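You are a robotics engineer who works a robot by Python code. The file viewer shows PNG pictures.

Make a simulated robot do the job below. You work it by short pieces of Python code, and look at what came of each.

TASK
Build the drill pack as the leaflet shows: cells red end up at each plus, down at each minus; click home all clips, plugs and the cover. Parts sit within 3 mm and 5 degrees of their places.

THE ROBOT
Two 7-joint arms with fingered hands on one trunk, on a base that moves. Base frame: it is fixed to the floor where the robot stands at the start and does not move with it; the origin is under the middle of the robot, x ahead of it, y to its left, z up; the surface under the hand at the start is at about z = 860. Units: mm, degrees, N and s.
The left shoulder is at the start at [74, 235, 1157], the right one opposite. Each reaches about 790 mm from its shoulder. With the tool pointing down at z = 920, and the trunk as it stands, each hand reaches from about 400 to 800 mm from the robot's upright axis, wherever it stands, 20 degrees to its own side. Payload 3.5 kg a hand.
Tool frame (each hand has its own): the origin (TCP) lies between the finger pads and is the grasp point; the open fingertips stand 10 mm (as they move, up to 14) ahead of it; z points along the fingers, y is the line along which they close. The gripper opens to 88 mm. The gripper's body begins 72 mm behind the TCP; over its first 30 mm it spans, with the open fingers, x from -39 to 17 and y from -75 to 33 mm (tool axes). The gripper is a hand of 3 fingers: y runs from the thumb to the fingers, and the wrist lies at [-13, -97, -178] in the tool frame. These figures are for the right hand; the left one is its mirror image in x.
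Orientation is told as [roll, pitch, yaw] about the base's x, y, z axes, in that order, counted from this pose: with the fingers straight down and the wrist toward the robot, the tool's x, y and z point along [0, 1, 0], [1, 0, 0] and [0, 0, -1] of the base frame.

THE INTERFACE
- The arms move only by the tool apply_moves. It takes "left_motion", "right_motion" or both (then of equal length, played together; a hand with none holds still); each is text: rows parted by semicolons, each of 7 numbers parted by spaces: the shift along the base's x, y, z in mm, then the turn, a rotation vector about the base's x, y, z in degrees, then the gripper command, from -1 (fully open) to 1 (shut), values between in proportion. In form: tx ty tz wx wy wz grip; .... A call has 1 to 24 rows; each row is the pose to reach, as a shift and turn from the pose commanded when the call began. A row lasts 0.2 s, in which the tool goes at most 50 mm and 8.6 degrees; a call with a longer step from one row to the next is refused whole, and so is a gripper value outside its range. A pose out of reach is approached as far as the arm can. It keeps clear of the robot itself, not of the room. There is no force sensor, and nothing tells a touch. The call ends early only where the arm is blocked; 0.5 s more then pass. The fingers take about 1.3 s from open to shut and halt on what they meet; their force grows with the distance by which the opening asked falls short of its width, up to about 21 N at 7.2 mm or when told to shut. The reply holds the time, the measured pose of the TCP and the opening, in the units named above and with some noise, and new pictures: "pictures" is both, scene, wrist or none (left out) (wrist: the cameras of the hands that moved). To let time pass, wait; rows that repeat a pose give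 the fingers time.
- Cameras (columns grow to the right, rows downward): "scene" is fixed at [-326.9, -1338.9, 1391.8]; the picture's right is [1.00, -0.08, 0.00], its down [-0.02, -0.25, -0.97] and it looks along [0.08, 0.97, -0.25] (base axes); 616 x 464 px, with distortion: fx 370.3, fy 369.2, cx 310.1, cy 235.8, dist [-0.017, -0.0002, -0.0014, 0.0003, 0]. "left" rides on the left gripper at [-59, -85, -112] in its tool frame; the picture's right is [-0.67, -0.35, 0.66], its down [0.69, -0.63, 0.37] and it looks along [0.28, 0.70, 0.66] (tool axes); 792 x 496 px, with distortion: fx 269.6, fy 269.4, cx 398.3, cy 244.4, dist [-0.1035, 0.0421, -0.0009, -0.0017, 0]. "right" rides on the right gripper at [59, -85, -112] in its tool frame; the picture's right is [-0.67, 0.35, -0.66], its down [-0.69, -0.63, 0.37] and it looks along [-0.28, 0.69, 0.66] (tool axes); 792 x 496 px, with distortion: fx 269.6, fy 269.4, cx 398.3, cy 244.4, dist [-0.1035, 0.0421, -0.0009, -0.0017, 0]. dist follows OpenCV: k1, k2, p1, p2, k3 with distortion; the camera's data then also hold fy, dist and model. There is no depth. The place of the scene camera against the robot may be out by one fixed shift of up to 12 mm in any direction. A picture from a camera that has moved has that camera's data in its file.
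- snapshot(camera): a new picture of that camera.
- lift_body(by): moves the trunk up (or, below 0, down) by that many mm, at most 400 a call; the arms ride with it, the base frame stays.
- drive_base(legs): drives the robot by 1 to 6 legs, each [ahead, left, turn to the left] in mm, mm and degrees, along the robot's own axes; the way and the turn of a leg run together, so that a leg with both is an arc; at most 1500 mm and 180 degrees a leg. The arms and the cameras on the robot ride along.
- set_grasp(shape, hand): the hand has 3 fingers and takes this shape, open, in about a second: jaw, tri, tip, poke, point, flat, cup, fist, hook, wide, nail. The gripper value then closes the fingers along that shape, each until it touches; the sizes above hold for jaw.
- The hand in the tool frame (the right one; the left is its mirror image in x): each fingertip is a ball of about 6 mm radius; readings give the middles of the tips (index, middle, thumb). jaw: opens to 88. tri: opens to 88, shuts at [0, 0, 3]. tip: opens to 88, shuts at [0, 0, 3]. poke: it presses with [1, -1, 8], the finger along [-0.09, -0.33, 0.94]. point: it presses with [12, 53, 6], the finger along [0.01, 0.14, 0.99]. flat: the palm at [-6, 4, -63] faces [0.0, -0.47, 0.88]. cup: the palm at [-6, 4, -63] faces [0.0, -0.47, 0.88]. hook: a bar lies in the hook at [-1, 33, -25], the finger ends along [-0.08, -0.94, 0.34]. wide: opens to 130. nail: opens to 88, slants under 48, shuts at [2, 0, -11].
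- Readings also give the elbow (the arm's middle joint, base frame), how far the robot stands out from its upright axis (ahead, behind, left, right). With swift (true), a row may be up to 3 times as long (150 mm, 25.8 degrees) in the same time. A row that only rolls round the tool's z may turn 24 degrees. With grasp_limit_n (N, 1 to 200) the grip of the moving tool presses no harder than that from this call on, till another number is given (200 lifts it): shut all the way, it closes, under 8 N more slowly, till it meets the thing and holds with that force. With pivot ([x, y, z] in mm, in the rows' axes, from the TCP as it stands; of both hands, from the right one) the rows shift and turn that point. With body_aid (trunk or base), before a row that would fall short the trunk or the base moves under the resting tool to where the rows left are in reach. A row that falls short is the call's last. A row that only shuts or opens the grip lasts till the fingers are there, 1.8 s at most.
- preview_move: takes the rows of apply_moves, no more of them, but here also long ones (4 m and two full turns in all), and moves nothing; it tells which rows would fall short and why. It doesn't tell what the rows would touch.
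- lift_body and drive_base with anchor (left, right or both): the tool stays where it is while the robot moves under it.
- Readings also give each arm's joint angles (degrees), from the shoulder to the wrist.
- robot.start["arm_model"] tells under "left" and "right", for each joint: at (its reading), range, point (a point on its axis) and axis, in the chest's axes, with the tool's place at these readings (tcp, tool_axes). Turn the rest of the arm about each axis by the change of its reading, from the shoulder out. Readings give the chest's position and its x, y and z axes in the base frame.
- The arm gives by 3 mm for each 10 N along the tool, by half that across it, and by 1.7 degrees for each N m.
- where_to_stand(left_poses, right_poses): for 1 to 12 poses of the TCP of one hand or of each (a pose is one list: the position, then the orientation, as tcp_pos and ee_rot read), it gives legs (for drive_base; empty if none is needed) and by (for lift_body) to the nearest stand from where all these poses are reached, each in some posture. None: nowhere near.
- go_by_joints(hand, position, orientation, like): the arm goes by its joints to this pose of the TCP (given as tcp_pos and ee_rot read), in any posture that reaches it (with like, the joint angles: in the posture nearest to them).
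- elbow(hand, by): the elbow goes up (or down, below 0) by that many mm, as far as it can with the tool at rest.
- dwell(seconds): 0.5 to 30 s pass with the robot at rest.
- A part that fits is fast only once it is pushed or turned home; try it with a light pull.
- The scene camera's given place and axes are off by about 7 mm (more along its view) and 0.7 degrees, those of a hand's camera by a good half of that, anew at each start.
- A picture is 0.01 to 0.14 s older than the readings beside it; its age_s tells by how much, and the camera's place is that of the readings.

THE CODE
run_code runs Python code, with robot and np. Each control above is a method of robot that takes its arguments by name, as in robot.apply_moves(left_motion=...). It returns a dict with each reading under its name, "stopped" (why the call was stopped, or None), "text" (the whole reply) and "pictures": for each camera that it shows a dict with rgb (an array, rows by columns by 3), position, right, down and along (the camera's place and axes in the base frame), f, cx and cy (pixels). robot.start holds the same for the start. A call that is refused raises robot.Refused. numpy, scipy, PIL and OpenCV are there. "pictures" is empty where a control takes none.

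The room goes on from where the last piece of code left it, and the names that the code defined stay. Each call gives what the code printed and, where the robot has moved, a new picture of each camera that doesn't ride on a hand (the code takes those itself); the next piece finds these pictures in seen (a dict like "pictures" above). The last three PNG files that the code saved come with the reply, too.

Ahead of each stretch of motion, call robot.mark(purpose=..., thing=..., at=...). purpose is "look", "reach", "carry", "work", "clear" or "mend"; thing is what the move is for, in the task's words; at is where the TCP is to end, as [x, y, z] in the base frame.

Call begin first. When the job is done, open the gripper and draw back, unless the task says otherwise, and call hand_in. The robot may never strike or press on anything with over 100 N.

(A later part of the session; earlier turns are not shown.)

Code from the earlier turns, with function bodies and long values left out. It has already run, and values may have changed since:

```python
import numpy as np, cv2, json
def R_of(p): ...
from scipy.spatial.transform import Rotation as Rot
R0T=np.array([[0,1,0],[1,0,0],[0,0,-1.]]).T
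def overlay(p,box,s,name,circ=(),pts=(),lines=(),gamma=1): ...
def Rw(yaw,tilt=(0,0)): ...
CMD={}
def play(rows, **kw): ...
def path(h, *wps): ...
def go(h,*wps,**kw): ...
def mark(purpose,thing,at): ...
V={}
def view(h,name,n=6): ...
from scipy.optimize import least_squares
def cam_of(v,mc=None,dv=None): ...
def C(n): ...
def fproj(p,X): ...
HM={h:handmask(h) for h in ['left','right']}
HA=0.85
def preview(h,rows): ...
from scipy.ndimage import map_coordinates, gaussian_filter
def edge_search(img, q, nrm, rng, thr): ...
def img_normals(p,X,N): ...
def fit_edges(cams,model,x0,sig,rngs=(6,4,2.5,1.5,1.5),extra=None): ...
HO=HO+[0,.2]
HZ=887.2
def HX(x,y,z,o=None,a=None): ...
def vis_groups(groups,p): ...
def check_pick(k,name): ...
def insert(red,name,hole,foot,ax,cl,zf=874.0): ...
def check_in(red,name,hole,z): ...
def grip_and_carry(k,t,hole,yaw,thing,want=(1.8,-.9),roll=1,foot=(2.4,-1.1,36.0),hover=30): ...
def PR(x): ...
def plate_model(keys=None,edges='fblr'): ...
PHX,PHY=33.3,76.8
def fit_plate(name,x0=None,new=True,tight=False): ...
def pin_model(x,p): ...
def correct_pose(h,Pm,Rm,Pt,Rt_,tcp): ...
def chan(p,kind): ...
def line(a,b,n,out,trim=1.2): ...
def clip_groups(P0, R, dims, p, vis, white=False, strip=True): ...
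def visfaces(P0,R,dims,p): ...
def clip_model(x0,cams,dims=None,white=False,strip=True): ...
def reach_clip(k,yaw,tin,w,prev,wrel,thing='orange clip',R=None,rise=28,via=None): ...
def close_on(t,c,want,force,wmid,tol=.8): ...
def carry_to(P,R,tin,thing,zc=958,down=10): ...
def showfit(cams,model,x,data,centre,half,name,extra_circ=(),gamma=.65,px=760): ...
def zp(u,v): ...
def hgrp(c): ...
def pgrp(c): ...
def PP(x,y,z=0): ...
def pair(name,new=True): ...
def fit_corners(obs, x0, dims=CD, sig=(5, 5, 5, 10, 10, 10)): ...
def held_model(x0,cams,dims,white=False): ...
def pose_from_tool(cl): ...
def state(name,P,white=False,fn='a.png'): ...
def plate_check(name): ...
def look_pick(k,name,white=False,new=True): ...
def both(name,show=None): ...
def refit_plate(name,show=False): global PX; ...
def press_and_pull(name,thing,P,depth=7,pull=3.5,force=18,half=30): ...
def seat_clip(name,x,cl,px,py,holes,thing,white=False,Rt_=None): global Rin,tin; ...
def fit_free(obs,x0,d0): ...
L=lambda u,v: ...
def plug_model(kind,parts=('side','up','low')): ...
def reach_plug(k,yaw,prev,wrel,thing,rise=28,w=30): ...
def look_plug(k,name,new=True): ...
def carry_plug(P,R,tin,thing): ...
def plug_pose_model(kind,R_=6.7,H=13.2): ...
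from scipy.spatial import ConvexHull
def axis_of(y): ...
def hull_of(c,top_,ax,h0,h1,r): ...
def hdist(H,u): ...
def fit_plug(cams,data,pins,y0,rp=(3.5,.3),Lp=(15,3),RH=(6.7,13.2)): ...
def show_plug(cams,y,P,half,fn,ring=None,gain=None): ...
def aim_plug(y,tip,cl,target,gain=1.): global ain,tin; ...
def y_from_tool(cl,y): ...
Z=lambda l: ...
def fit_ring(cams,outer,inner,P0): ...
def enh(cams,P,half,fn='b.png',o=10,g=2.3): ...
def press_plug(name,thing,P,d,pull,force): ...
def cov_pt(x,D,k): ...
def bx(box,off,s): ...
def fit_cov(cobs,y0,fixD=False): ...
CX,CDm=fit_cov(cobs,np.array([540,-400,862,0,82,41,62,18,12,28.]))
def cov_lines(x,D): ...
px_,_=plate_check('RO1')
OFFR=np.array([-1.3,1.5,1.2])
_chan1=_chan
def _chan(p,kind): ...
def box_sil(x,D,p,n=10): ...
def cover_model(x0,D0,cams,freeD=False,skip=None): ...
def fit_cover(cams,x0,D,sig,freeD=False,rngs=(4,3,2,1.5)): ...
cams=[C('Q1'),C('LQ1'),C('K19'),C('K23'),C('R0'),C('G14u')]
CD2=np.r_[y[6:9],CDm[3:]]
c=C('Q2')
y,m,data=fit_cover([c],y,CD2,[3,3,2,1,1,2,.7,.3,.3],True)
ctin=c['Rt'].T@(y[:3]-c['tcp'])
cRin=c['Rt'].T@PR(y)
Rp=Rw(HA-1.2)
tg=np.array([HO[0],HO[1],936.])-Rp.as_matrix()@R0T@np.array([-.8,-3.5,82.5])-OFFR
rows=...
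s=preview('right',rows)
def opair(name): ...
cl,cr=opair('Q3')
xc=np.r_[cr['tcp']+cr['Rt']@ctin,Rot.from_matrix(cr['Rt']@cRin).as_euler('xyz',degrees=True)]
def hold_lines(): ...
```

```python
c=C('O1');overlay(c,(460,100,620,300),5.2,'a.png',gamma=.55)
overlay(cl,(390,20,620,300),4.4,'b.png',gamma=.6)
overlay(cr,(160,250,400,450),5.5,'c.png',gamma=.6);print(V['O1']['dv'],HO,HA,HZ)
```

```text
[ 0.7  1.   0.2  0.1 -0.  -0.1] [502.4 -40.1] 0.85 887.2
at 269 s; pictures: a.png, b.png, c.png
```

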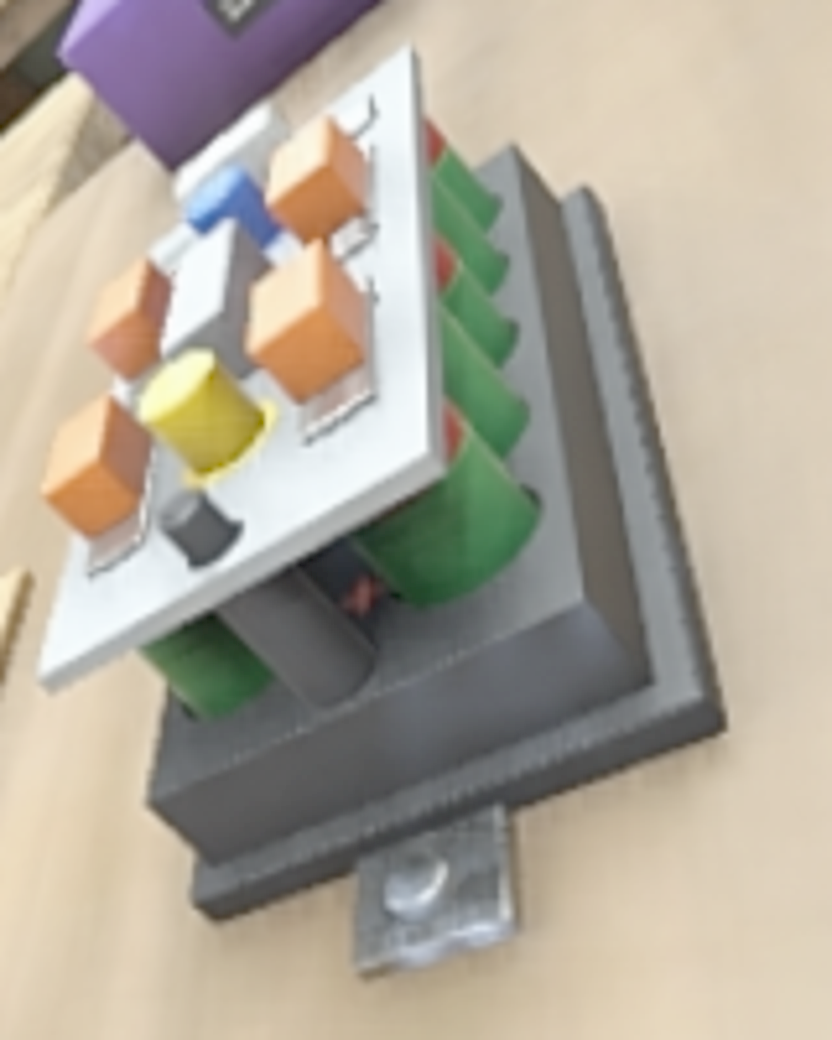

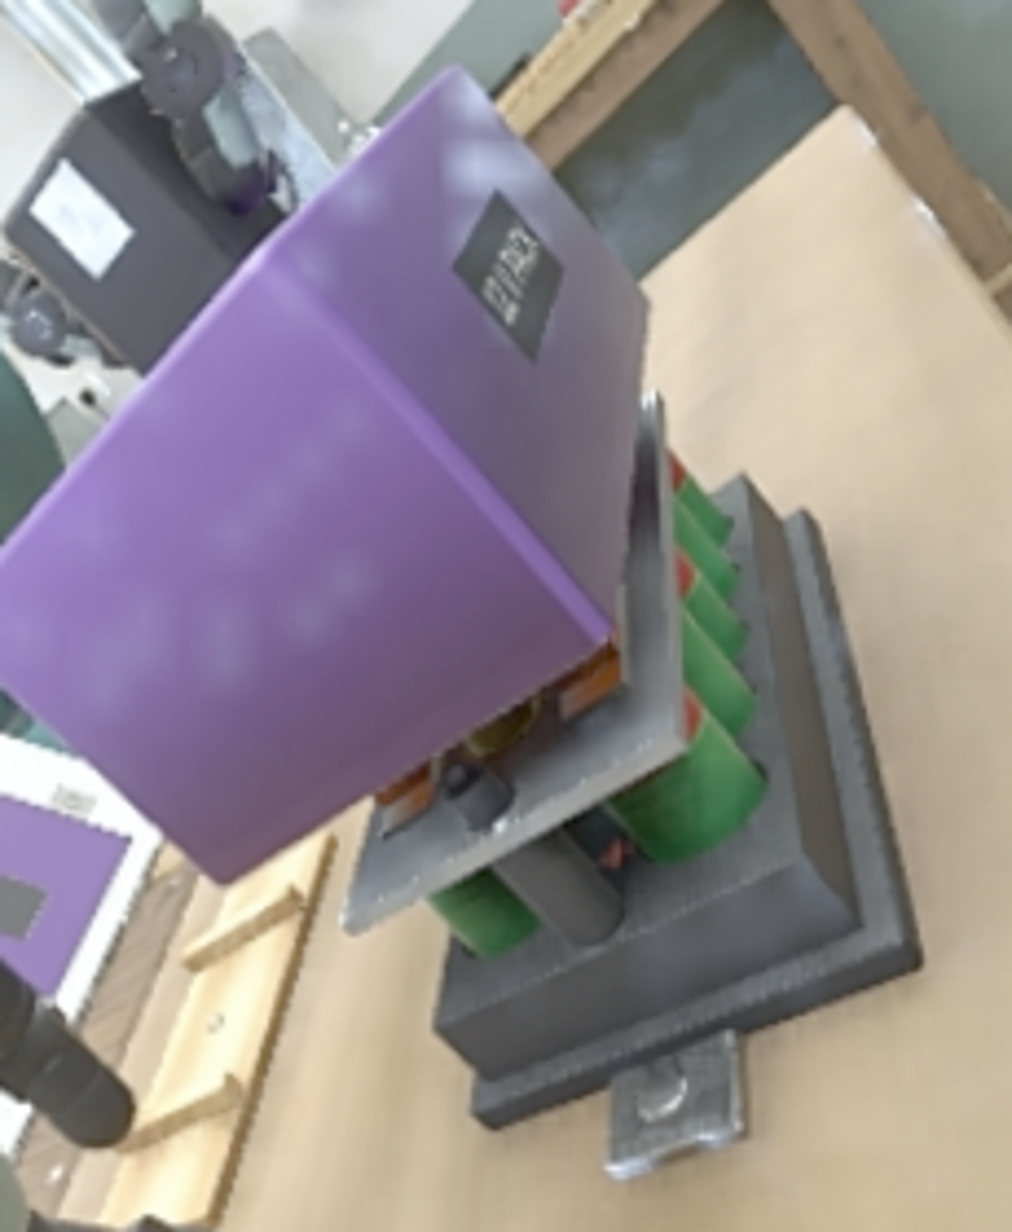

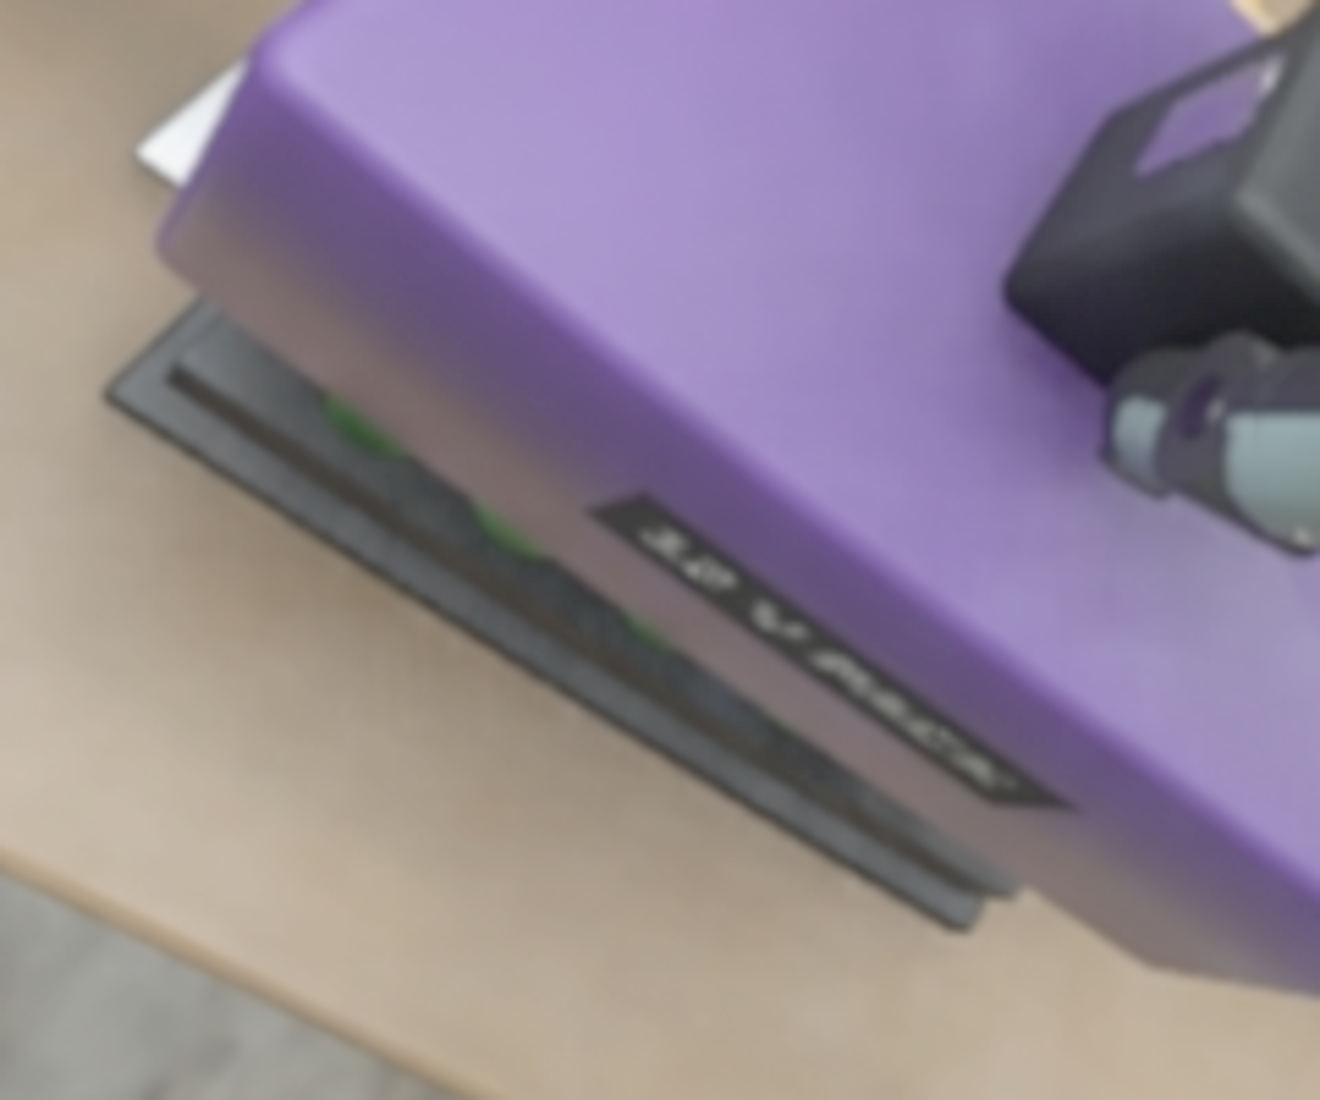

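```python
o_=bx((460,100),0,5.2);l_=bx((390,20),0,4.4);q_=bx((160,250),0,5.5);q3=bx((130,130),0,3)
def hpt(k,Hd):
    kind,su,sv=k;hx,hy,fx,fy,zf,zb=Hd
    a,b,z={'T':(hx,hy,HZ),'F':(hx,hy,zf),'G':(fx,fy,zf),'B':(fx,fy,zb)}[kind];P=HX(su*a,sv*b,0).copy();P[2]=z;return P
HOL=[(('T',-1,-1),o_(512,143)),(('F',-1,-1),o_(562,205)),(('G',-1,-1),o_(585,185)),(('T',-1,1),o_(585,598)),(('F',-1,1),o_(651,682)),(('G',-1,1),o_(703,698)),(('B',-1,1),o_(728,730)),(('T',1,1),o_(146,803)),(('F',1,1),o_(213,864)),(('G',1,1),o_(190,895)),(('B',1,1),o_(215,922))]
HOR=[(('B',-1,1),q_(103,397)),(('F',-1,1),q_(168,378)),(('T',-1,1),q_(180,360)),(('B',-1,-1),q_(962,937)),(('T',-1,-1),q_(1018,895))]
# cover edges: (corner a, corner b, pixels)
FB=(('b',1,1),('b',-1,1));LB=(('b',1,1),('b',1,-1));VFL=(('b',1,1),('t',1,1));VFR=(('b',-1,1),('t',-1,1));VBL=(('b',1,-1),('t',1,-1));TL=(('t',1,1),('t',1,-1));TB=(('t',1,-1),('t',-1,-1));TR=(('t',-1,1),('t',-1,-1))
EL=[(FB,[l_(646,340),l_(636,440),l_(626,530),l_(616,615)]),(LB,[l_(580,662),l_(480,724),l_(380,788),l_(260,864)]),(VFR,[l_(490,108),l_(560,188),l_(630,275)]),(VBL,[l_(180,848),l_(100,778),l_(20,702)])]
ER=[(FB,[q_(205,297),q_(330,390),q_(475,497),q_(630,610),q_(800,732),q_(1030,890),q_(1120,950)]),(VFL,[q_(170,215),q_(205,145),q_(240,75)]),(VFR,[q_(1180,974),q_(1300,995),q3(850,910)])]
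def line_res(c,A,B,px):
    t=np.linspace(-.05,1.05,45)[:,None];Q=fproj(c,A+t*(B-A));out=[]
    for u in px:
        i=min(len(Q)-2,np.linalg.norm(Q-u,axis=1).argmin());d=Q[i+1]-Q[i];d/=np.linalg.norm(d);w=u-Q[i];out.append(d[0]*w[1]-d[1]*w[0])
    return np.array(out)
HD0=np.array([35.7,77.1,41.1,82.4,868,862.5])
def bundle(nr,HOL,HOR,EL,ER,x0,D0,sD=(1,1,1),sH=(.3,.4,.5,.7,1.5,1.5),Hd0=HD0,autos=None,ol=None):
    vl=V['O1'] if ol is None else V[ol];vr=V[nr]
    def unpack(y): return cam_of(vl,None,y[:6]),cam_of(vr,None,y[6:12]),y[12:18],y[18:24],np.r_[y[24:27],CDm[3:]]
    def f(y,parts=False):
        a,b,Hd,x,D=unpack(y);e=[]
        e.append(np.concatenate([fproj(a,hpt(k,Hd))[0]-u for k,u in HOL])/.5);e.append(np.concatenate([fproj(b,hpt(k,Hd))[0]-u for k,u in HOR])/.5)
        for c_,E in((a,EL),(b,ER)): e.append(np.concatenate([line_res(c_,cov_pt(x,D,k[0]),cov_pt(x,D,k[1]),px) for k,px in E])/.5)
        if autos:
            for c_,au in zip((a,b),autos): e.append(hdist(ConvexHull(fproj(c_,np.array([cov_pt(x,D-[.4,.4,.4,0,0,0],(k,su,sv)) for k in'bt' for su in(1,-1) for sv in(1,-1)]))),au)/1.)
        if parts: return e
        return np.r_[np.concatenate(e),(y[:6]-[0,1,0,0,0,0])/[1.3,1.3,1.3,.2,.2,.2],y[6:12]/[1.3,1.3,1.3,.2,.2,.2],(Hd-Hd0)/sH,(x-x0)/10,(D[:3]-D0[:3])/sD]
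    s=least_squares(f,np.r_[V['O1']['dv'],np.zeros(6),Hd0,x0,D0[:3]],loss='soft_l1');y=s.x;sd=np.sqrt(np.diag(np.linalg.inv(s.jac.T@s.jac)))
    a,b,Hd,x,D=unpack(y);print('dv',y[:12].round(2).tolist(),'\nholder',Hd.round(2).tolist(),'\ncover',x.round(2).tolist(),sd[18:24].round(2).tolist(),D[:3].round(2).tolist())
    for e in f(y,True): print((e*.5).round(1))
    return y,a,b,Hd,x,D
yb,a,b,Hd,xc,D=bundle('Q3',HOL,HOR,EL,ER,xc,np.r_[81.5,41,66.5,CDm[3:]])
a=dict(a,rgb=V['LQ3']['rgb'])
overlay(a,(390,20,620,300),3.6,'a.png',gamma=.7,lines=cov_lines(xc,D)[:12])
overlay(b,(130,130,500,496),3,'b.png',gamma=.7,lines=cov_lines(xc,D)[:12]);0
```

```text
dv [-0.34, 2.02, 3.05, -0.05, 0.05, -0.14, -1.27, -1.14, 1.24, -0.02, 0.18, -0.08] 
holder [35.58, 76.84, 40.58, 82.15, 869.59, 862.5] 
cover [501.52, -36.03, 936.09, 0.43, -1.2, 89.07] [0.4, 0.72, 0.57, 0.4, 0.31, 0.18] [78.81, 39.75, 66.5]
[ 0.3 -0.1  0.1  0.1 -0.2 -1.1 -0.4 -0.   0.7  0.5 -0.8 -0.6 -0.2 -0.1  0.3 -0.4  0.4  0.3 -0.6  0.8 -0.3  0.4]
[-0.2 -0.1  0.   0.7  0.1 -0.1 -0.6 -0.3  0.4  1.5]
[-0.1  0.  -0.1 -0.3 -0.8 -0.1  0.1  0.5 -0.5  0.2  0.1  0.3 -0.3  0.1]
[ 0.2  0.1 -0.  -0.   0.2  0.1  0.1  0.   0.   0.  -0.1  0.1 -0.1]
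at 269 s; pictures: a.png, b.png
```

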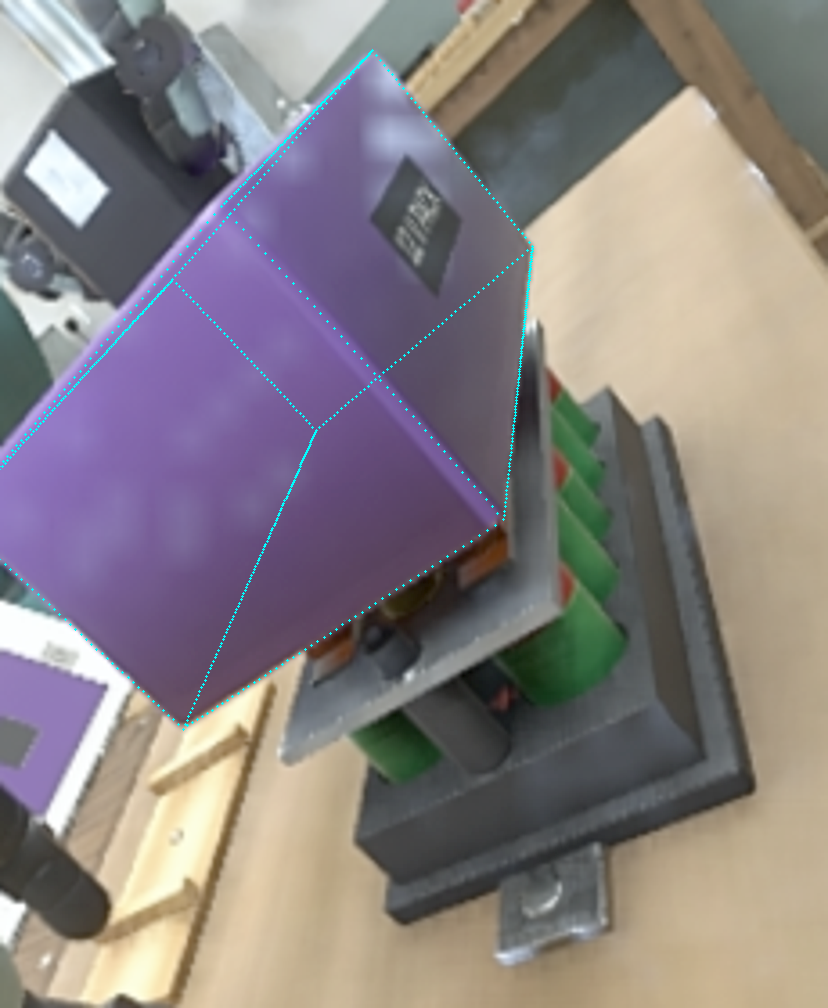

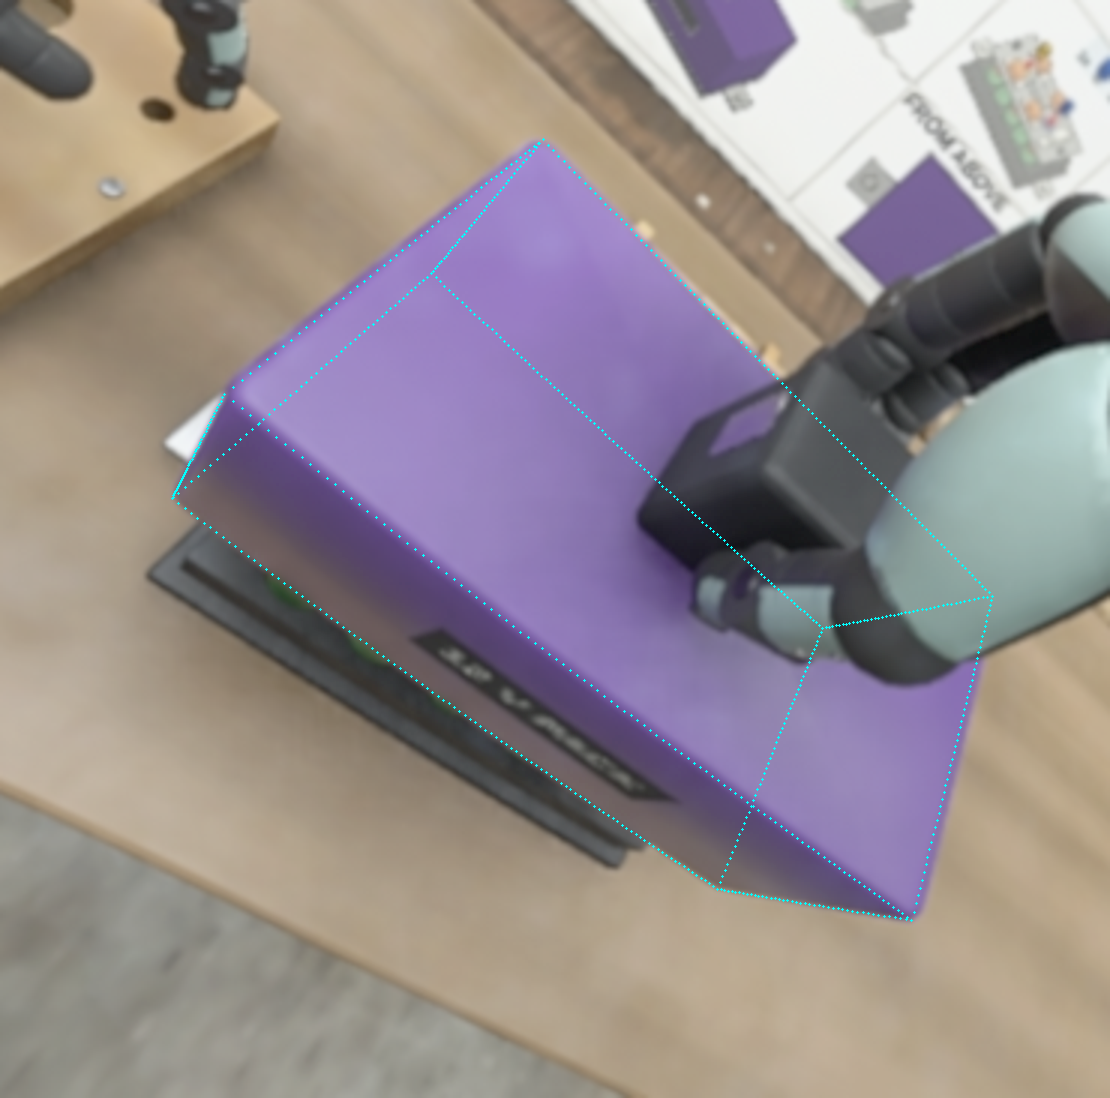

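```python
def round_pts(x,D,r):
    hl,hw,H=D[:3];P=[];th=np.linspace(0,np.pi/2,6)
    for su in(1,-1):
        for sv in(1,-1):
            for t in th:
                P.append([su*(hl-r+r*np.cos(t)),sv*(hw-r+r*np.sin(t)),0])
                for ph in th[:5]: P.append([su*(hl-r+r*np.cos(t)*np.cos(ph)),sv*(hw-r+r*np.sin(t)*np.cos(ph)),H-r+r*np.sin(ph)])
            P.append([su*(hl-r),sv*(hw-r),H])
    return x[:3]+np.array(P)@PR(x).T
def undist(c,u):
    K=np.array([[c['f'],0,c['cx']],[0,c['fy'],c['cy']],[0,0,1.]]);return cv2.undistortPointsIter(np.asarray(u,float).reshape(-1,1,2),K,np.array(c['dist'],float),None,None,(3,40,1e-9)).reshape(-1,2)*c['f']
def pin(c,X):
    q=(X-c['position'])@R_of(c).T;return q[:,:2]/q[:,2:]*c['f']
def sil_res(c,x,D,r,und): return hdist(ConvexHull(pin(c,round_pts(x,D,r))),und)
def auto_sil(c,x,D,rng=3,thr=5):
    m=cover_model(x,D,[c]);X,N,*_=m(x,c)[0];q,nr=img_normals(c,X,N);mm,ok=edge_search(chan(c,'pur'),q,nr,rng,thr);return mm[ok]
def bundle2(nr,HOL,HOR,SL,SR,x0,D0,sD,extra=(),sH=(.3,.4,.5,.7,1.5,1.5),Hd0=HD0,r0=(2.5,1),lprior=None,show=True):
    vl=V['O1'];vr=V[nr];UL=undist(C('O1'),SL);UR=undist(C(nr),SR);ne=len(extra);UE=[undist(c_,S) for c_,S,_ in extra]
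    def unpack(y): return cam_of(vl,None,y[:6]),cam_of(vr,None,y[6:12]),y[12:18],y[18:24],np.r_[y[24:27],CDm[3:]],y[27]
    def f(y,parts=False):
        a,b,Hd,x,D,r=unpack(y);e=[]
        e.append(np.concatenate([fproj(a,hpt(k,Hd))[0]-u for k,u in HOL])/.5);e.append(np.concatenate([fproj(b,hpt(k,Hd))[0]-u for k,u in HOR])/.5 if HOR else np.zeros(0))
        e.append(sil_res(a,x,D,r,UL)/.6);e.append(sil_res(b,x,D,r,UR)/.6)
        if parts: return e
        return np.r_[np.concatenate(e),(y[:6]-[0,1,0,0,0,0])/[1.3,1.3,1.3,.2,.2,.2],y[6:12]/[1.3,1.3,1.3,.2,.2,.2],(Hd-Hd0)/sH,(x-x0)/10,(D[:3]-D0[:3])/sD,(r-r0[0])/r0[1]]
    s=least_squares(f,np.r_[yb[:6],np.zeros(6),Hd0,x0,D0[:3],r0[0]],loss='soft_l1');y=s.x;sd=np.sqrt(np.diag(np.linalg.inv(s.jac.T@s.jac)))
    a,b,Hd,x,D,r=unpack(y);print('dv',y[:12].round(2).tolist(),'\nholder',Hd.round(2).tolist(),'\ncover',x.round(2).tolist(),sd[18:24].round(2).tolist(),D[:3].round(2).tolist(),round(r,2))
    if show:
        for e in f(y,True): print((e*.55).round(1))
    return y,a,b,Hd,x,D
for c_ in(a,b):
    for k_ in [k for k in c_ if k.startswith('_')]: del c_[k_]
SL=np.r_[np.concatenate([px for k,px in EL]),[l_(400,114),l_(340,177),l_(290,228),l_(200,322),l_(110,425),l_(30,515)]]
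AR=auto_sil(b,xc,D);AR=AR[HM['right'][AR[:,1].astype(int),AR[:,0].astype(int)]==0]
AR=AR[abs(sil_res(b,xc,D,.1,undist(b,AR)))<2.2]
SR=np.r_[np.concatenate([px for k,px in ER]),AR]
yb,a,b,Hd,xc,D=bundle2('Q3',HOL,HOR,SL,SR,xc,np.r_[81,40.8,66.5,CDm[3:]],(1.5,1.5,1.5))
print('in tool',b['Rt'].T@(xc[:3]-b['tcp']),b['tcp']-CMD['right']['p'])
```

```text
dv [-0.36, 1.95, 3.27, 0.02, 0.1, -0.13, -1.36, -0.89, 0.52, -0.16, 0.1, -0.09] 
holder [35.62, 76.72, 40.59, 82.0, 869.6, 862.5] 
cover [501.8, -36.23, 936.31, 0.29, -1.6, 89.2] [0.39, 0.64, 0.52, 0.29, 0.24, 0.16] [80.46, 40.2, 67.02] 3.04
[ 0.3 -0.1  0.1  0.1 -0.3 -1.2 -0.3  0.   0.8  0.6 -0.8 -0.6 -0.2 -0.1  0.4 -0.4  0.5  0.3 -0.6  0.8 -0.3  0.3]
[-0.3 -0.1 -0.   0.7  0.1 -0.1 -0.6 -0.2  0.5  1.7]
[-0.3 -0.1 -0.1 -0.2  0.7  0.1 -0.  -0.3 -0.6  0.3  0.3 -0.5  0.3  0.   0.4 -0.4 -0.7 -0.1  0.2  0.7]
[ 0.2  0.1 -0.  -0.   0.2  0.2  0.1 -0.7 -0.3  0.1  0.1  0.2 -0.2 -0.   0.  -0.1 -0.1 -0.2 -0.1 -0.   0.2  0.2  0.2  0.7  0.3  0.4  0.3  0.2 -0.2 -0.3 -0.3
 -0.  -0.2  0.1 -0.1  0.1 -0.   0.1  0.1 -0.2]
in tool [ 2.8 -4.6 81.9] [-0.7  1.5  0.9]
at 269 s; pictures: none, as the robot has not moved
```

```python
RT=Rot.from_euler('z',90+HA,degrees=True).as_matrix()
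ctin=b['Rt'].T@(xc[:3]-b['tcp']);cRin=b['Rt'].T@PR(xc)
pos,R=correct_pose('right',xc[:3],PR(xc),[HO[0]+.2,HO[1],919.5],RT,b['tcp']);print(pos-CMD['right']['p'],R.as_euler('xyz',degrees=True))
go('right',dict(p=pos+[0,0,9],R=R,n=1),dict(p=pos,n=2))
cl,cr=opair('Q4');cl=dict(cam_of(V['O1'],None,yb[:6]),rgb=V['LQ4']['rgb'])
for k_ in [k for k in cl if k.startswith('_')]: del cl[k_]
xq=np.r_[cr['tcp']+cr['Rt']@ctin,Rot.from_matrix(cr['Rt']@cRin).as_euler('xyz',degrees=True)];print(xq)
overlay(cl,(400,30,620,300),4.4,'b.png',gamma=.6)
overlay(cr,(150,250,400,450),5.5,'c.png',gamma=.6);0
```

```text
[  0.4  -1.5 -16.7] [-1.6 -0.3  1.3]
t 270.6 right cmd [ 507.5  -42.4 1000.6] meas [ 505.7  -42.1 1001.9] [-1.6 -0.4  1.3] w 17.9 [[5.9, 12.5, 3.1], [-8.0, 14.1, 2.5], [1.0, -21.1, 3.1]]
[503.2 -42.1 920.9  -0.2   0.4  91.3]
at 271 s; pictures: scene, b.png, c.png
```

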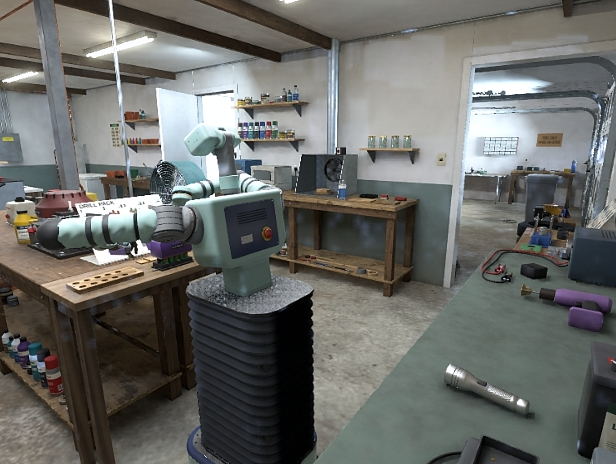

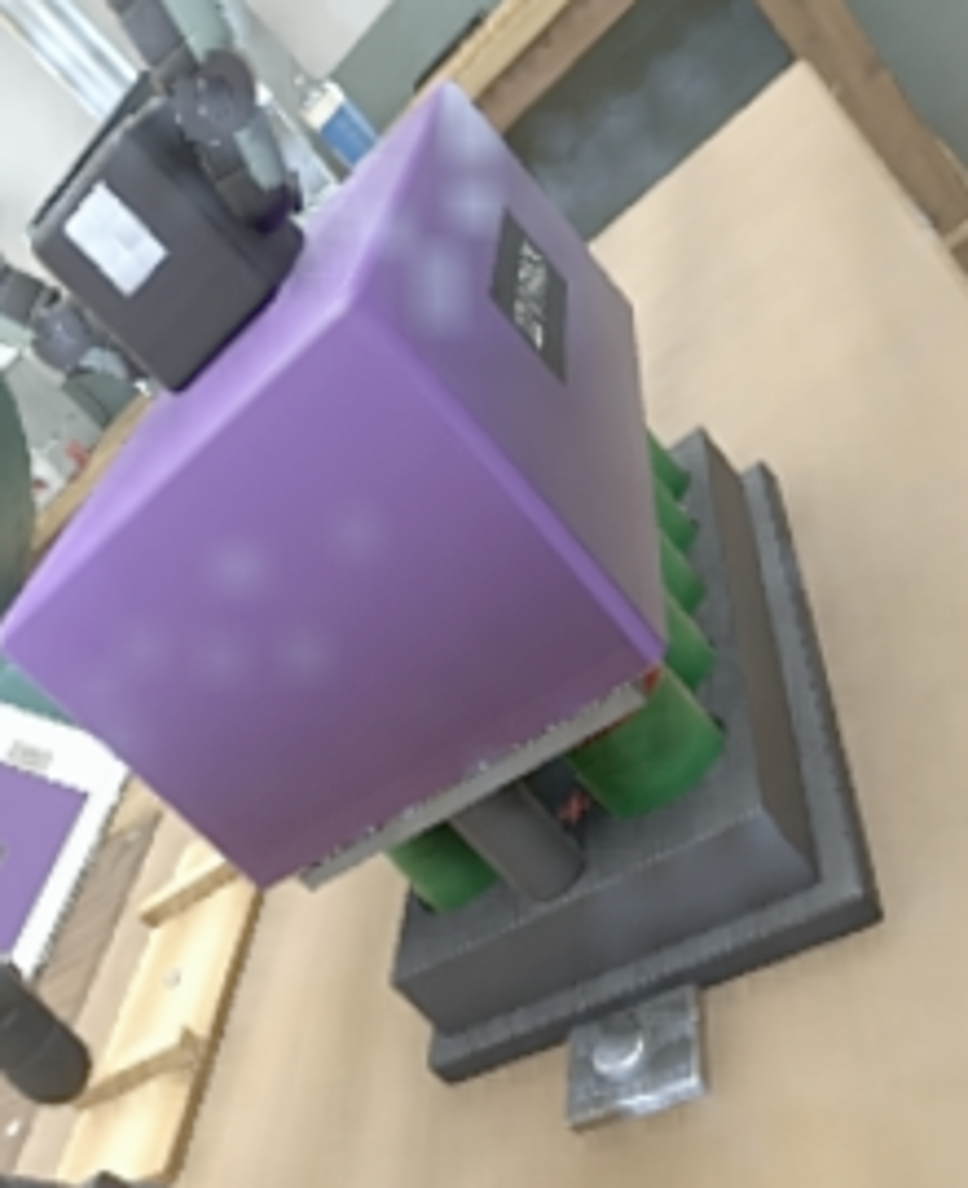

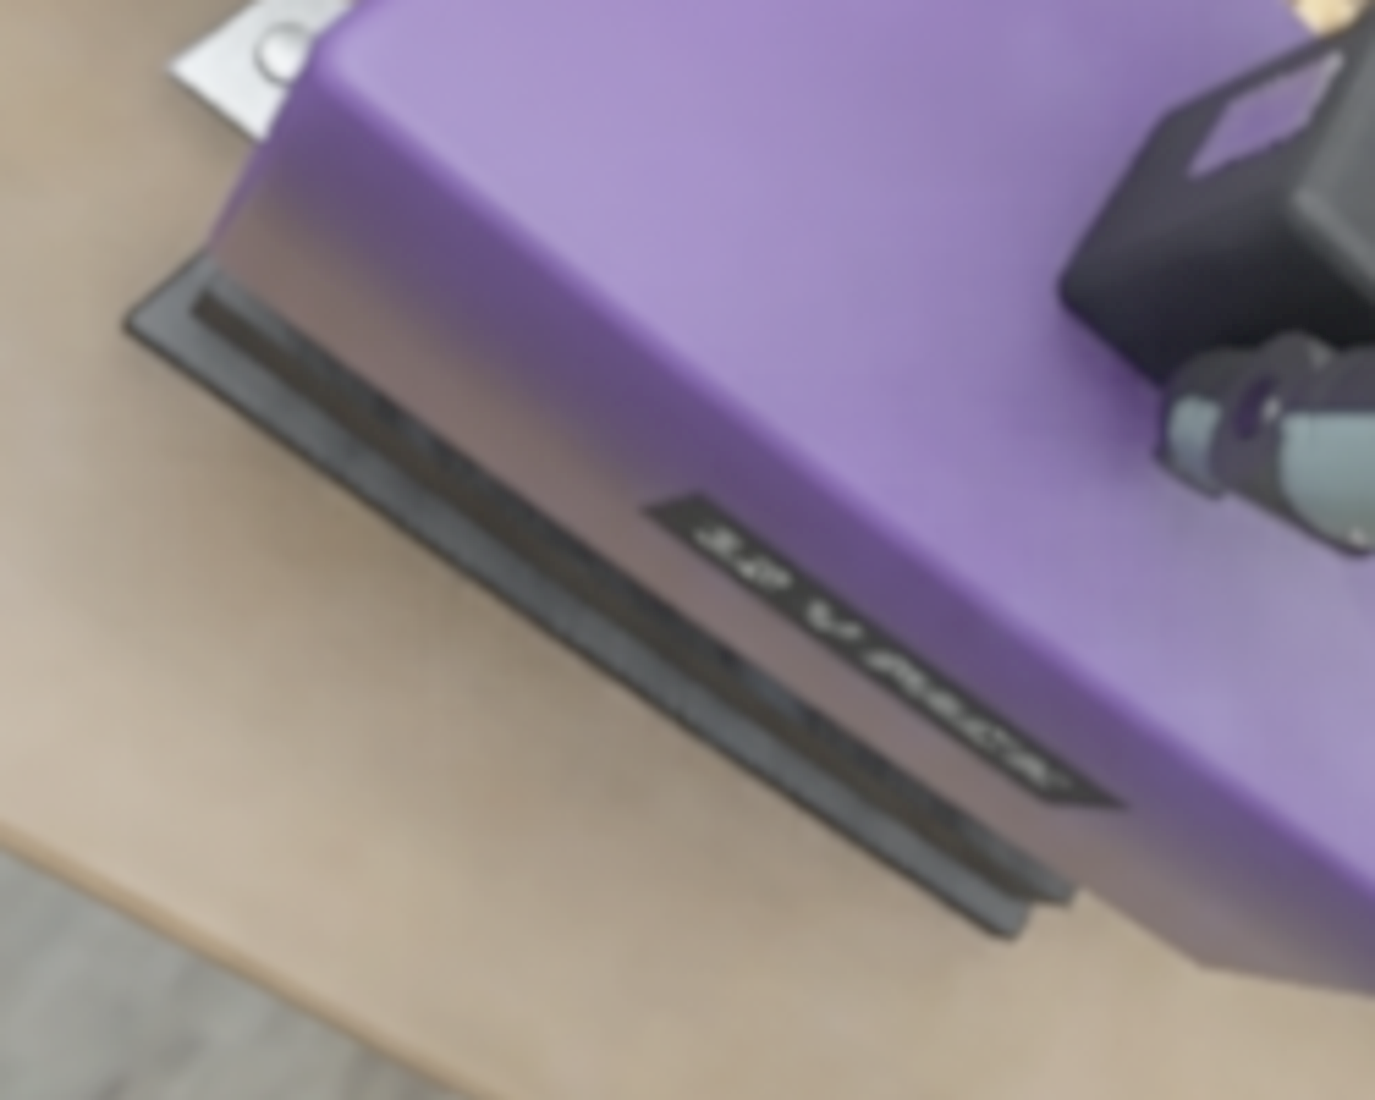

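```python
l_=bx((400,30),0,4.4);q_=bx((150,250),0,5.5)
HOR4=[(('B',-1,1),q_(120,327)),(('F',-1,1),q_(191,310)),(('T',-1,1),q_(208,287)),(('B',-1,-1),q_(1012,943)),(('T',-1,-1),q_(1072,903))]
SL4=np.array([l_(*q) for q in[(637,340),(647,440),(657,540),(666,630),(620,688),(520,745),(420,800),(300,872),(480,116),(550,202),(615,282),(230,862),(140,778),(40,688),(20,605),(80,515),(140,420),(380,148),(420,103)]])
yb4,a,b,Hd,x4,D4=bundle2('Q4',HOL,HOR4,SL4,SR,xq,np.r_[80.7,40.4,67,CDm[3:]],(.7,.7,.7))
print('in tool',b['Rt'].T@(x4[:3]-b['tcp']),b['tcp']-CMD['right']['p'],'offset',x4[:2]-HO)
# plate against the same left camera
a=dict(a,rgb=V['LQ4']['rgb'])
overlay(a,(400,130,620,300),5,'a.png',gamma=.6,lines=cov_lines(x4,D4)[:12]+[(px_[:3]+PR(px_)@[-PHX,PHY,0],px_[:3]+PR(px_)@[PHX,PHY,0])]);print(px_)
```

```text
dv [-0.27, 2.28, 3.37, -0.0, 0.19, -0.14, -0.89, 0.42, -0.47, 0.04, -0.03, -0.32] 
holder [35.68, 76.81, 40.64, 82.13, 869.65, 862.58] 
cover [502.35, -41.78, 919.88, -0.13, 0.32, 90.97] [0.35, 0.52, 0.48, 0.26, 0.21, 0.16] [80.59, 40.17, 67.35] 2.81
[ 0.5 -0.   0.2  0.1 -0.2 -1.2 -0.1  0.   1.   0.5 -0.7 -0.7 -0.1 -0.1  0.4 -0.5  0.5  0.2 -0.6  0.7 -0.3  0.2]
[-0.2 -0.4  0.2  0.3  0.2 -0.3 -1.5 -0.4  0.6  0.9]
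[-0.  -0.1 -0.1  0.1  0.3  0.1 -0.4  0.1 -0.1  0.   0.3 -0.1 -0.2  0.  -0.2 -0.1  0.7 -0.3  0.1]
[ 0.1 -0.  -0.1 -0.1  0.1  0.2  0.1 -0.8 -0.3  0.2  0.   0.1 -0.1 -0.  -0.  -0.2 -0.1 -0.2 -0.1 -0.   0.2  0.2  0.2  0.7  0.2  0.4  0.3  0.2 -0.2 -0.3 -0.3
  0.  -0.3  0.  -0.1  0.1 -0.   0.1  0.1 -0.1]
in tool [ 2.7 -4.5 82.4] [-1.3  0.5  1.8] offset [ 0.  -1.6]
[503.2 -40.  915.1   0.2   0.    1.1]
at 271 s; pictures: a.png
```

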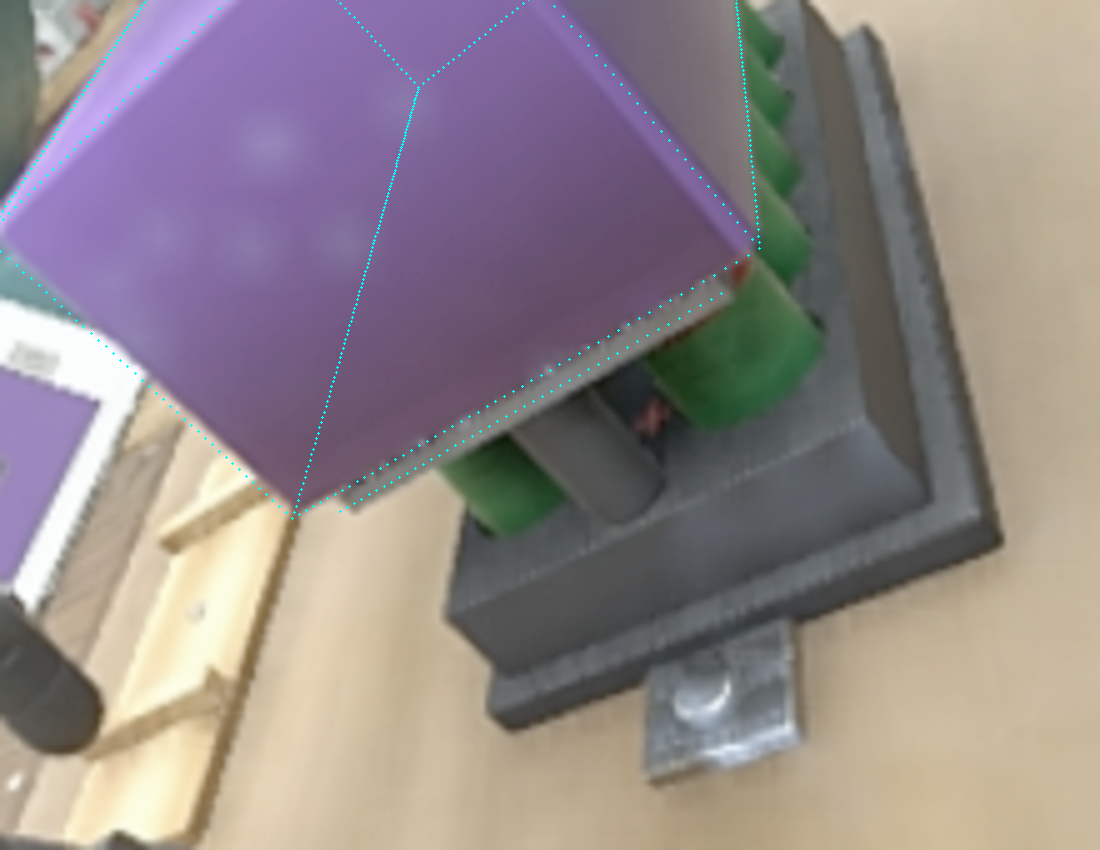

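```python
ctin=b['Rt'].T@(x4[:3]-b['tcp']);cRin=b['Rt'].T@PR(x4)
go('right',dict(d=[.1,1.5,-.8],n=1),dict(d=[0,0,-2],n=1),dict(d=[0,0,-8],n=2))
def clean(c_,rgb):
    c_=dict(c_,rgb=rgb)
    for k_ in [k for k in c_ if k.startswith('_')]: del c_[k_]
    return c_
cl,cr=opair('Q5');cl=clean(cam_of(V['O1'],None,yb4[:6]),V['LQ5']['rgb'])
xq=np.r_[cr['tcp']+cr['Rt']@ctin,Rot.from_matrix(cr['Rt']@cRin).as_euler('xyz',degrees=True)];print(xq,cr['tcp']-CMD['right']['p'])
xe=x4+[.1,1.5,-10.8,0,0,0]
overlay(cl,(400,30,620,300),4.4,'b.png',gamma=.6,lines=cov_lines(xe,D4)[:12])
overlay(cr,(150,250,400,450),5.5,'c.png',gamma=.6);0
```

```text
t 271.7 right cmd [507.6 -40.9 989.8] meas [505.5 -41.3 991.5] [-1.7 -0.4  1.3] w 17.9 [[5.9, 12.5, 3.1], [-8.0, 14.1, 2.5], [1.0, -21.1, 3.1]]
[502.  -40.  907.3  -0.    0.3  91.2] [-1.6  0.7  0. ]
at 272 s; pictures: scene, b.png, c.png
```

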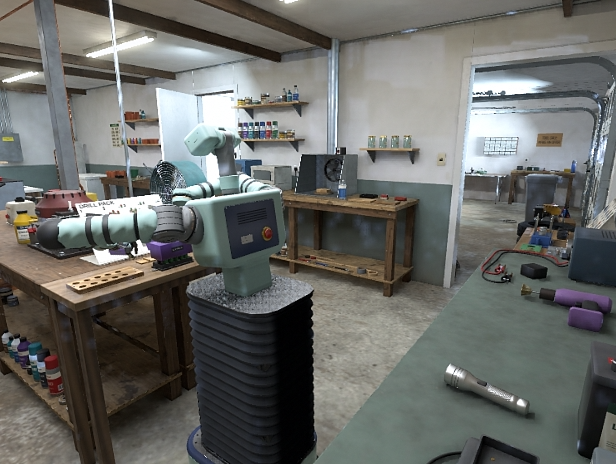

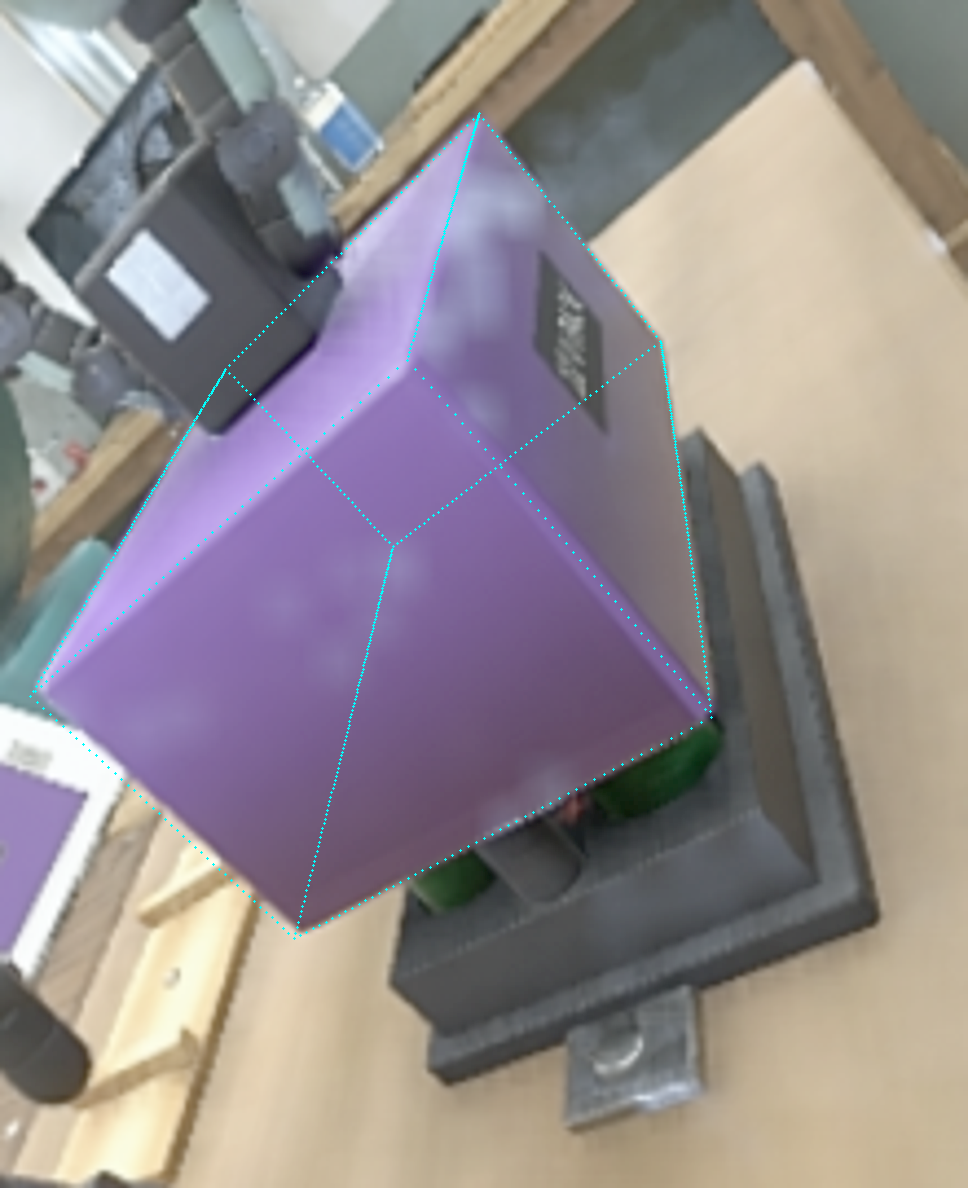

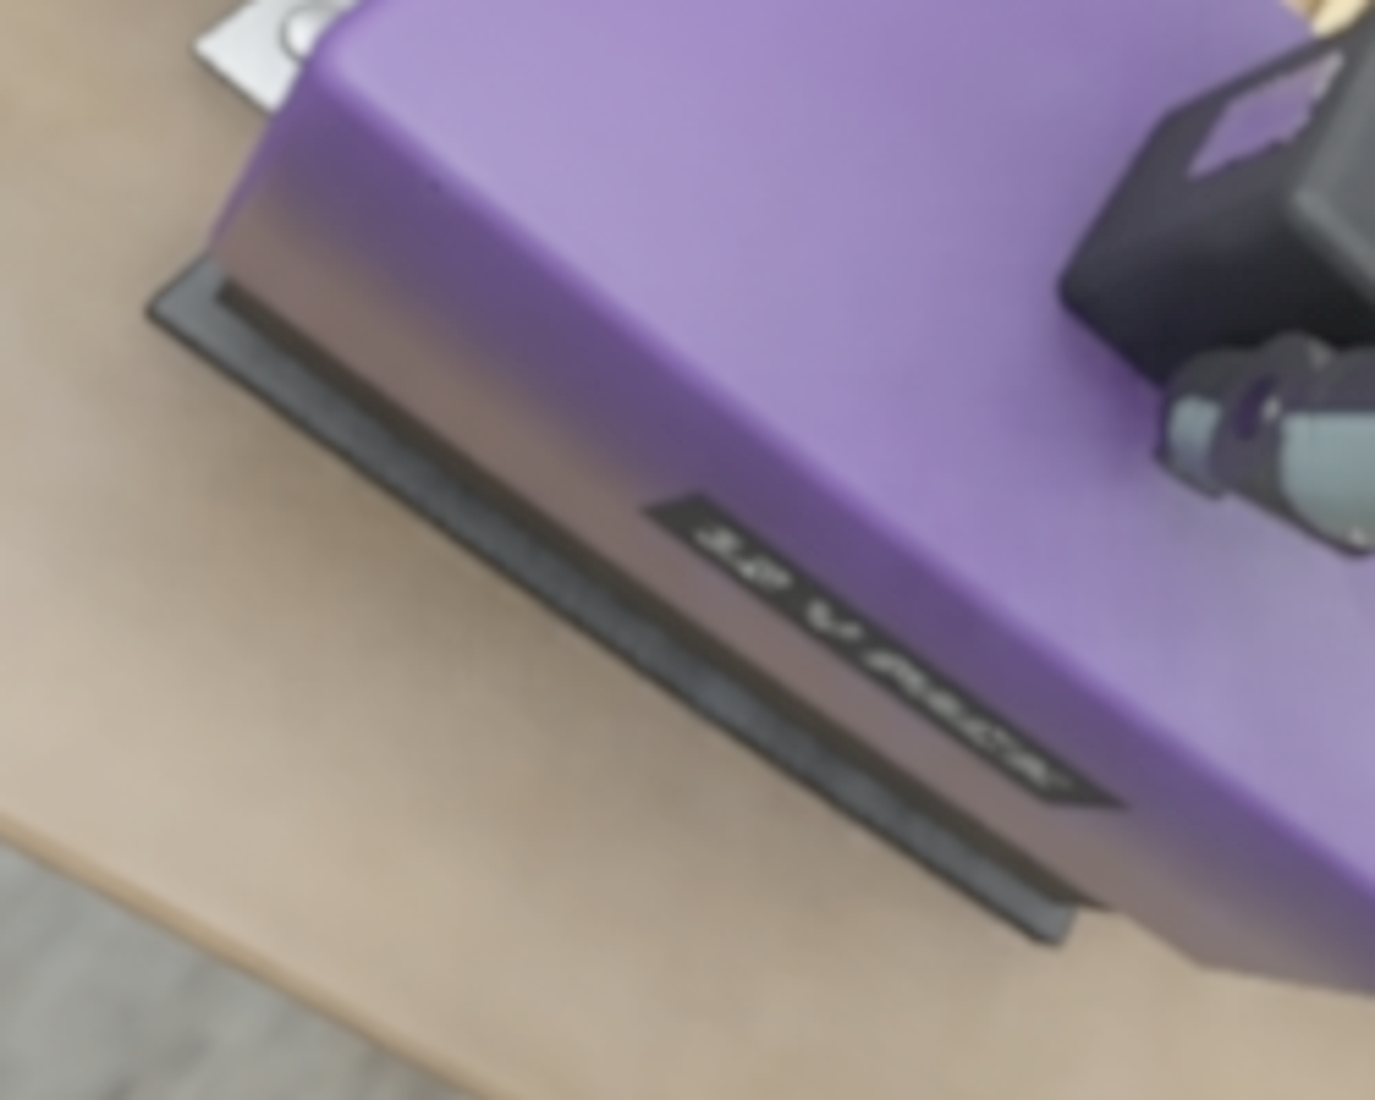

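```python
go('right',dict(d=[0,0,-18],n=3),dict(d=[0,0,-7.5],n=3))
cl,cr=opair('Q6');cl=clean(cam_of(V['O1'],None,yb4[:6]),V['LQ6']['rgb'])
xq=np.r_[cr['tcp']+cr['Rt']@ctin,Rot.from_matrix(cr['Rt']@cRin).as_euler('xyz',degrees=True)];print(xq,cr['tcp']-CMD['right']['p'])
xe=xe+[0,0,-25.5,0,0,0];print(xe)
overlay(cl,(410,40,630,300),4.4,'b.png',gamma=.6,lines=cov_lines(xe,D4)[:12])
overlay(cr,(150,250,400,450),5.5,'c.png',gamma=.6);0
```

```text
t 273.2 right cmd [507.6 -40.9 964.3] meas [506.1 -40.4 964.7] [-1.6 -0.4  1.3] w 17.3 [[2.6, 13.1, 4.6], [-9.1, 13.6, 2.8], [0.2, -21.6, 2.8]]
[504.5 -39.8 882.8  -0.1   0.2  91.2] [0.7 0.8 1. ]
[502.5 -40.3 883.6  -0.1   0.3  91. ]
at 273 s; pictures: scene, b.png, c.png
```

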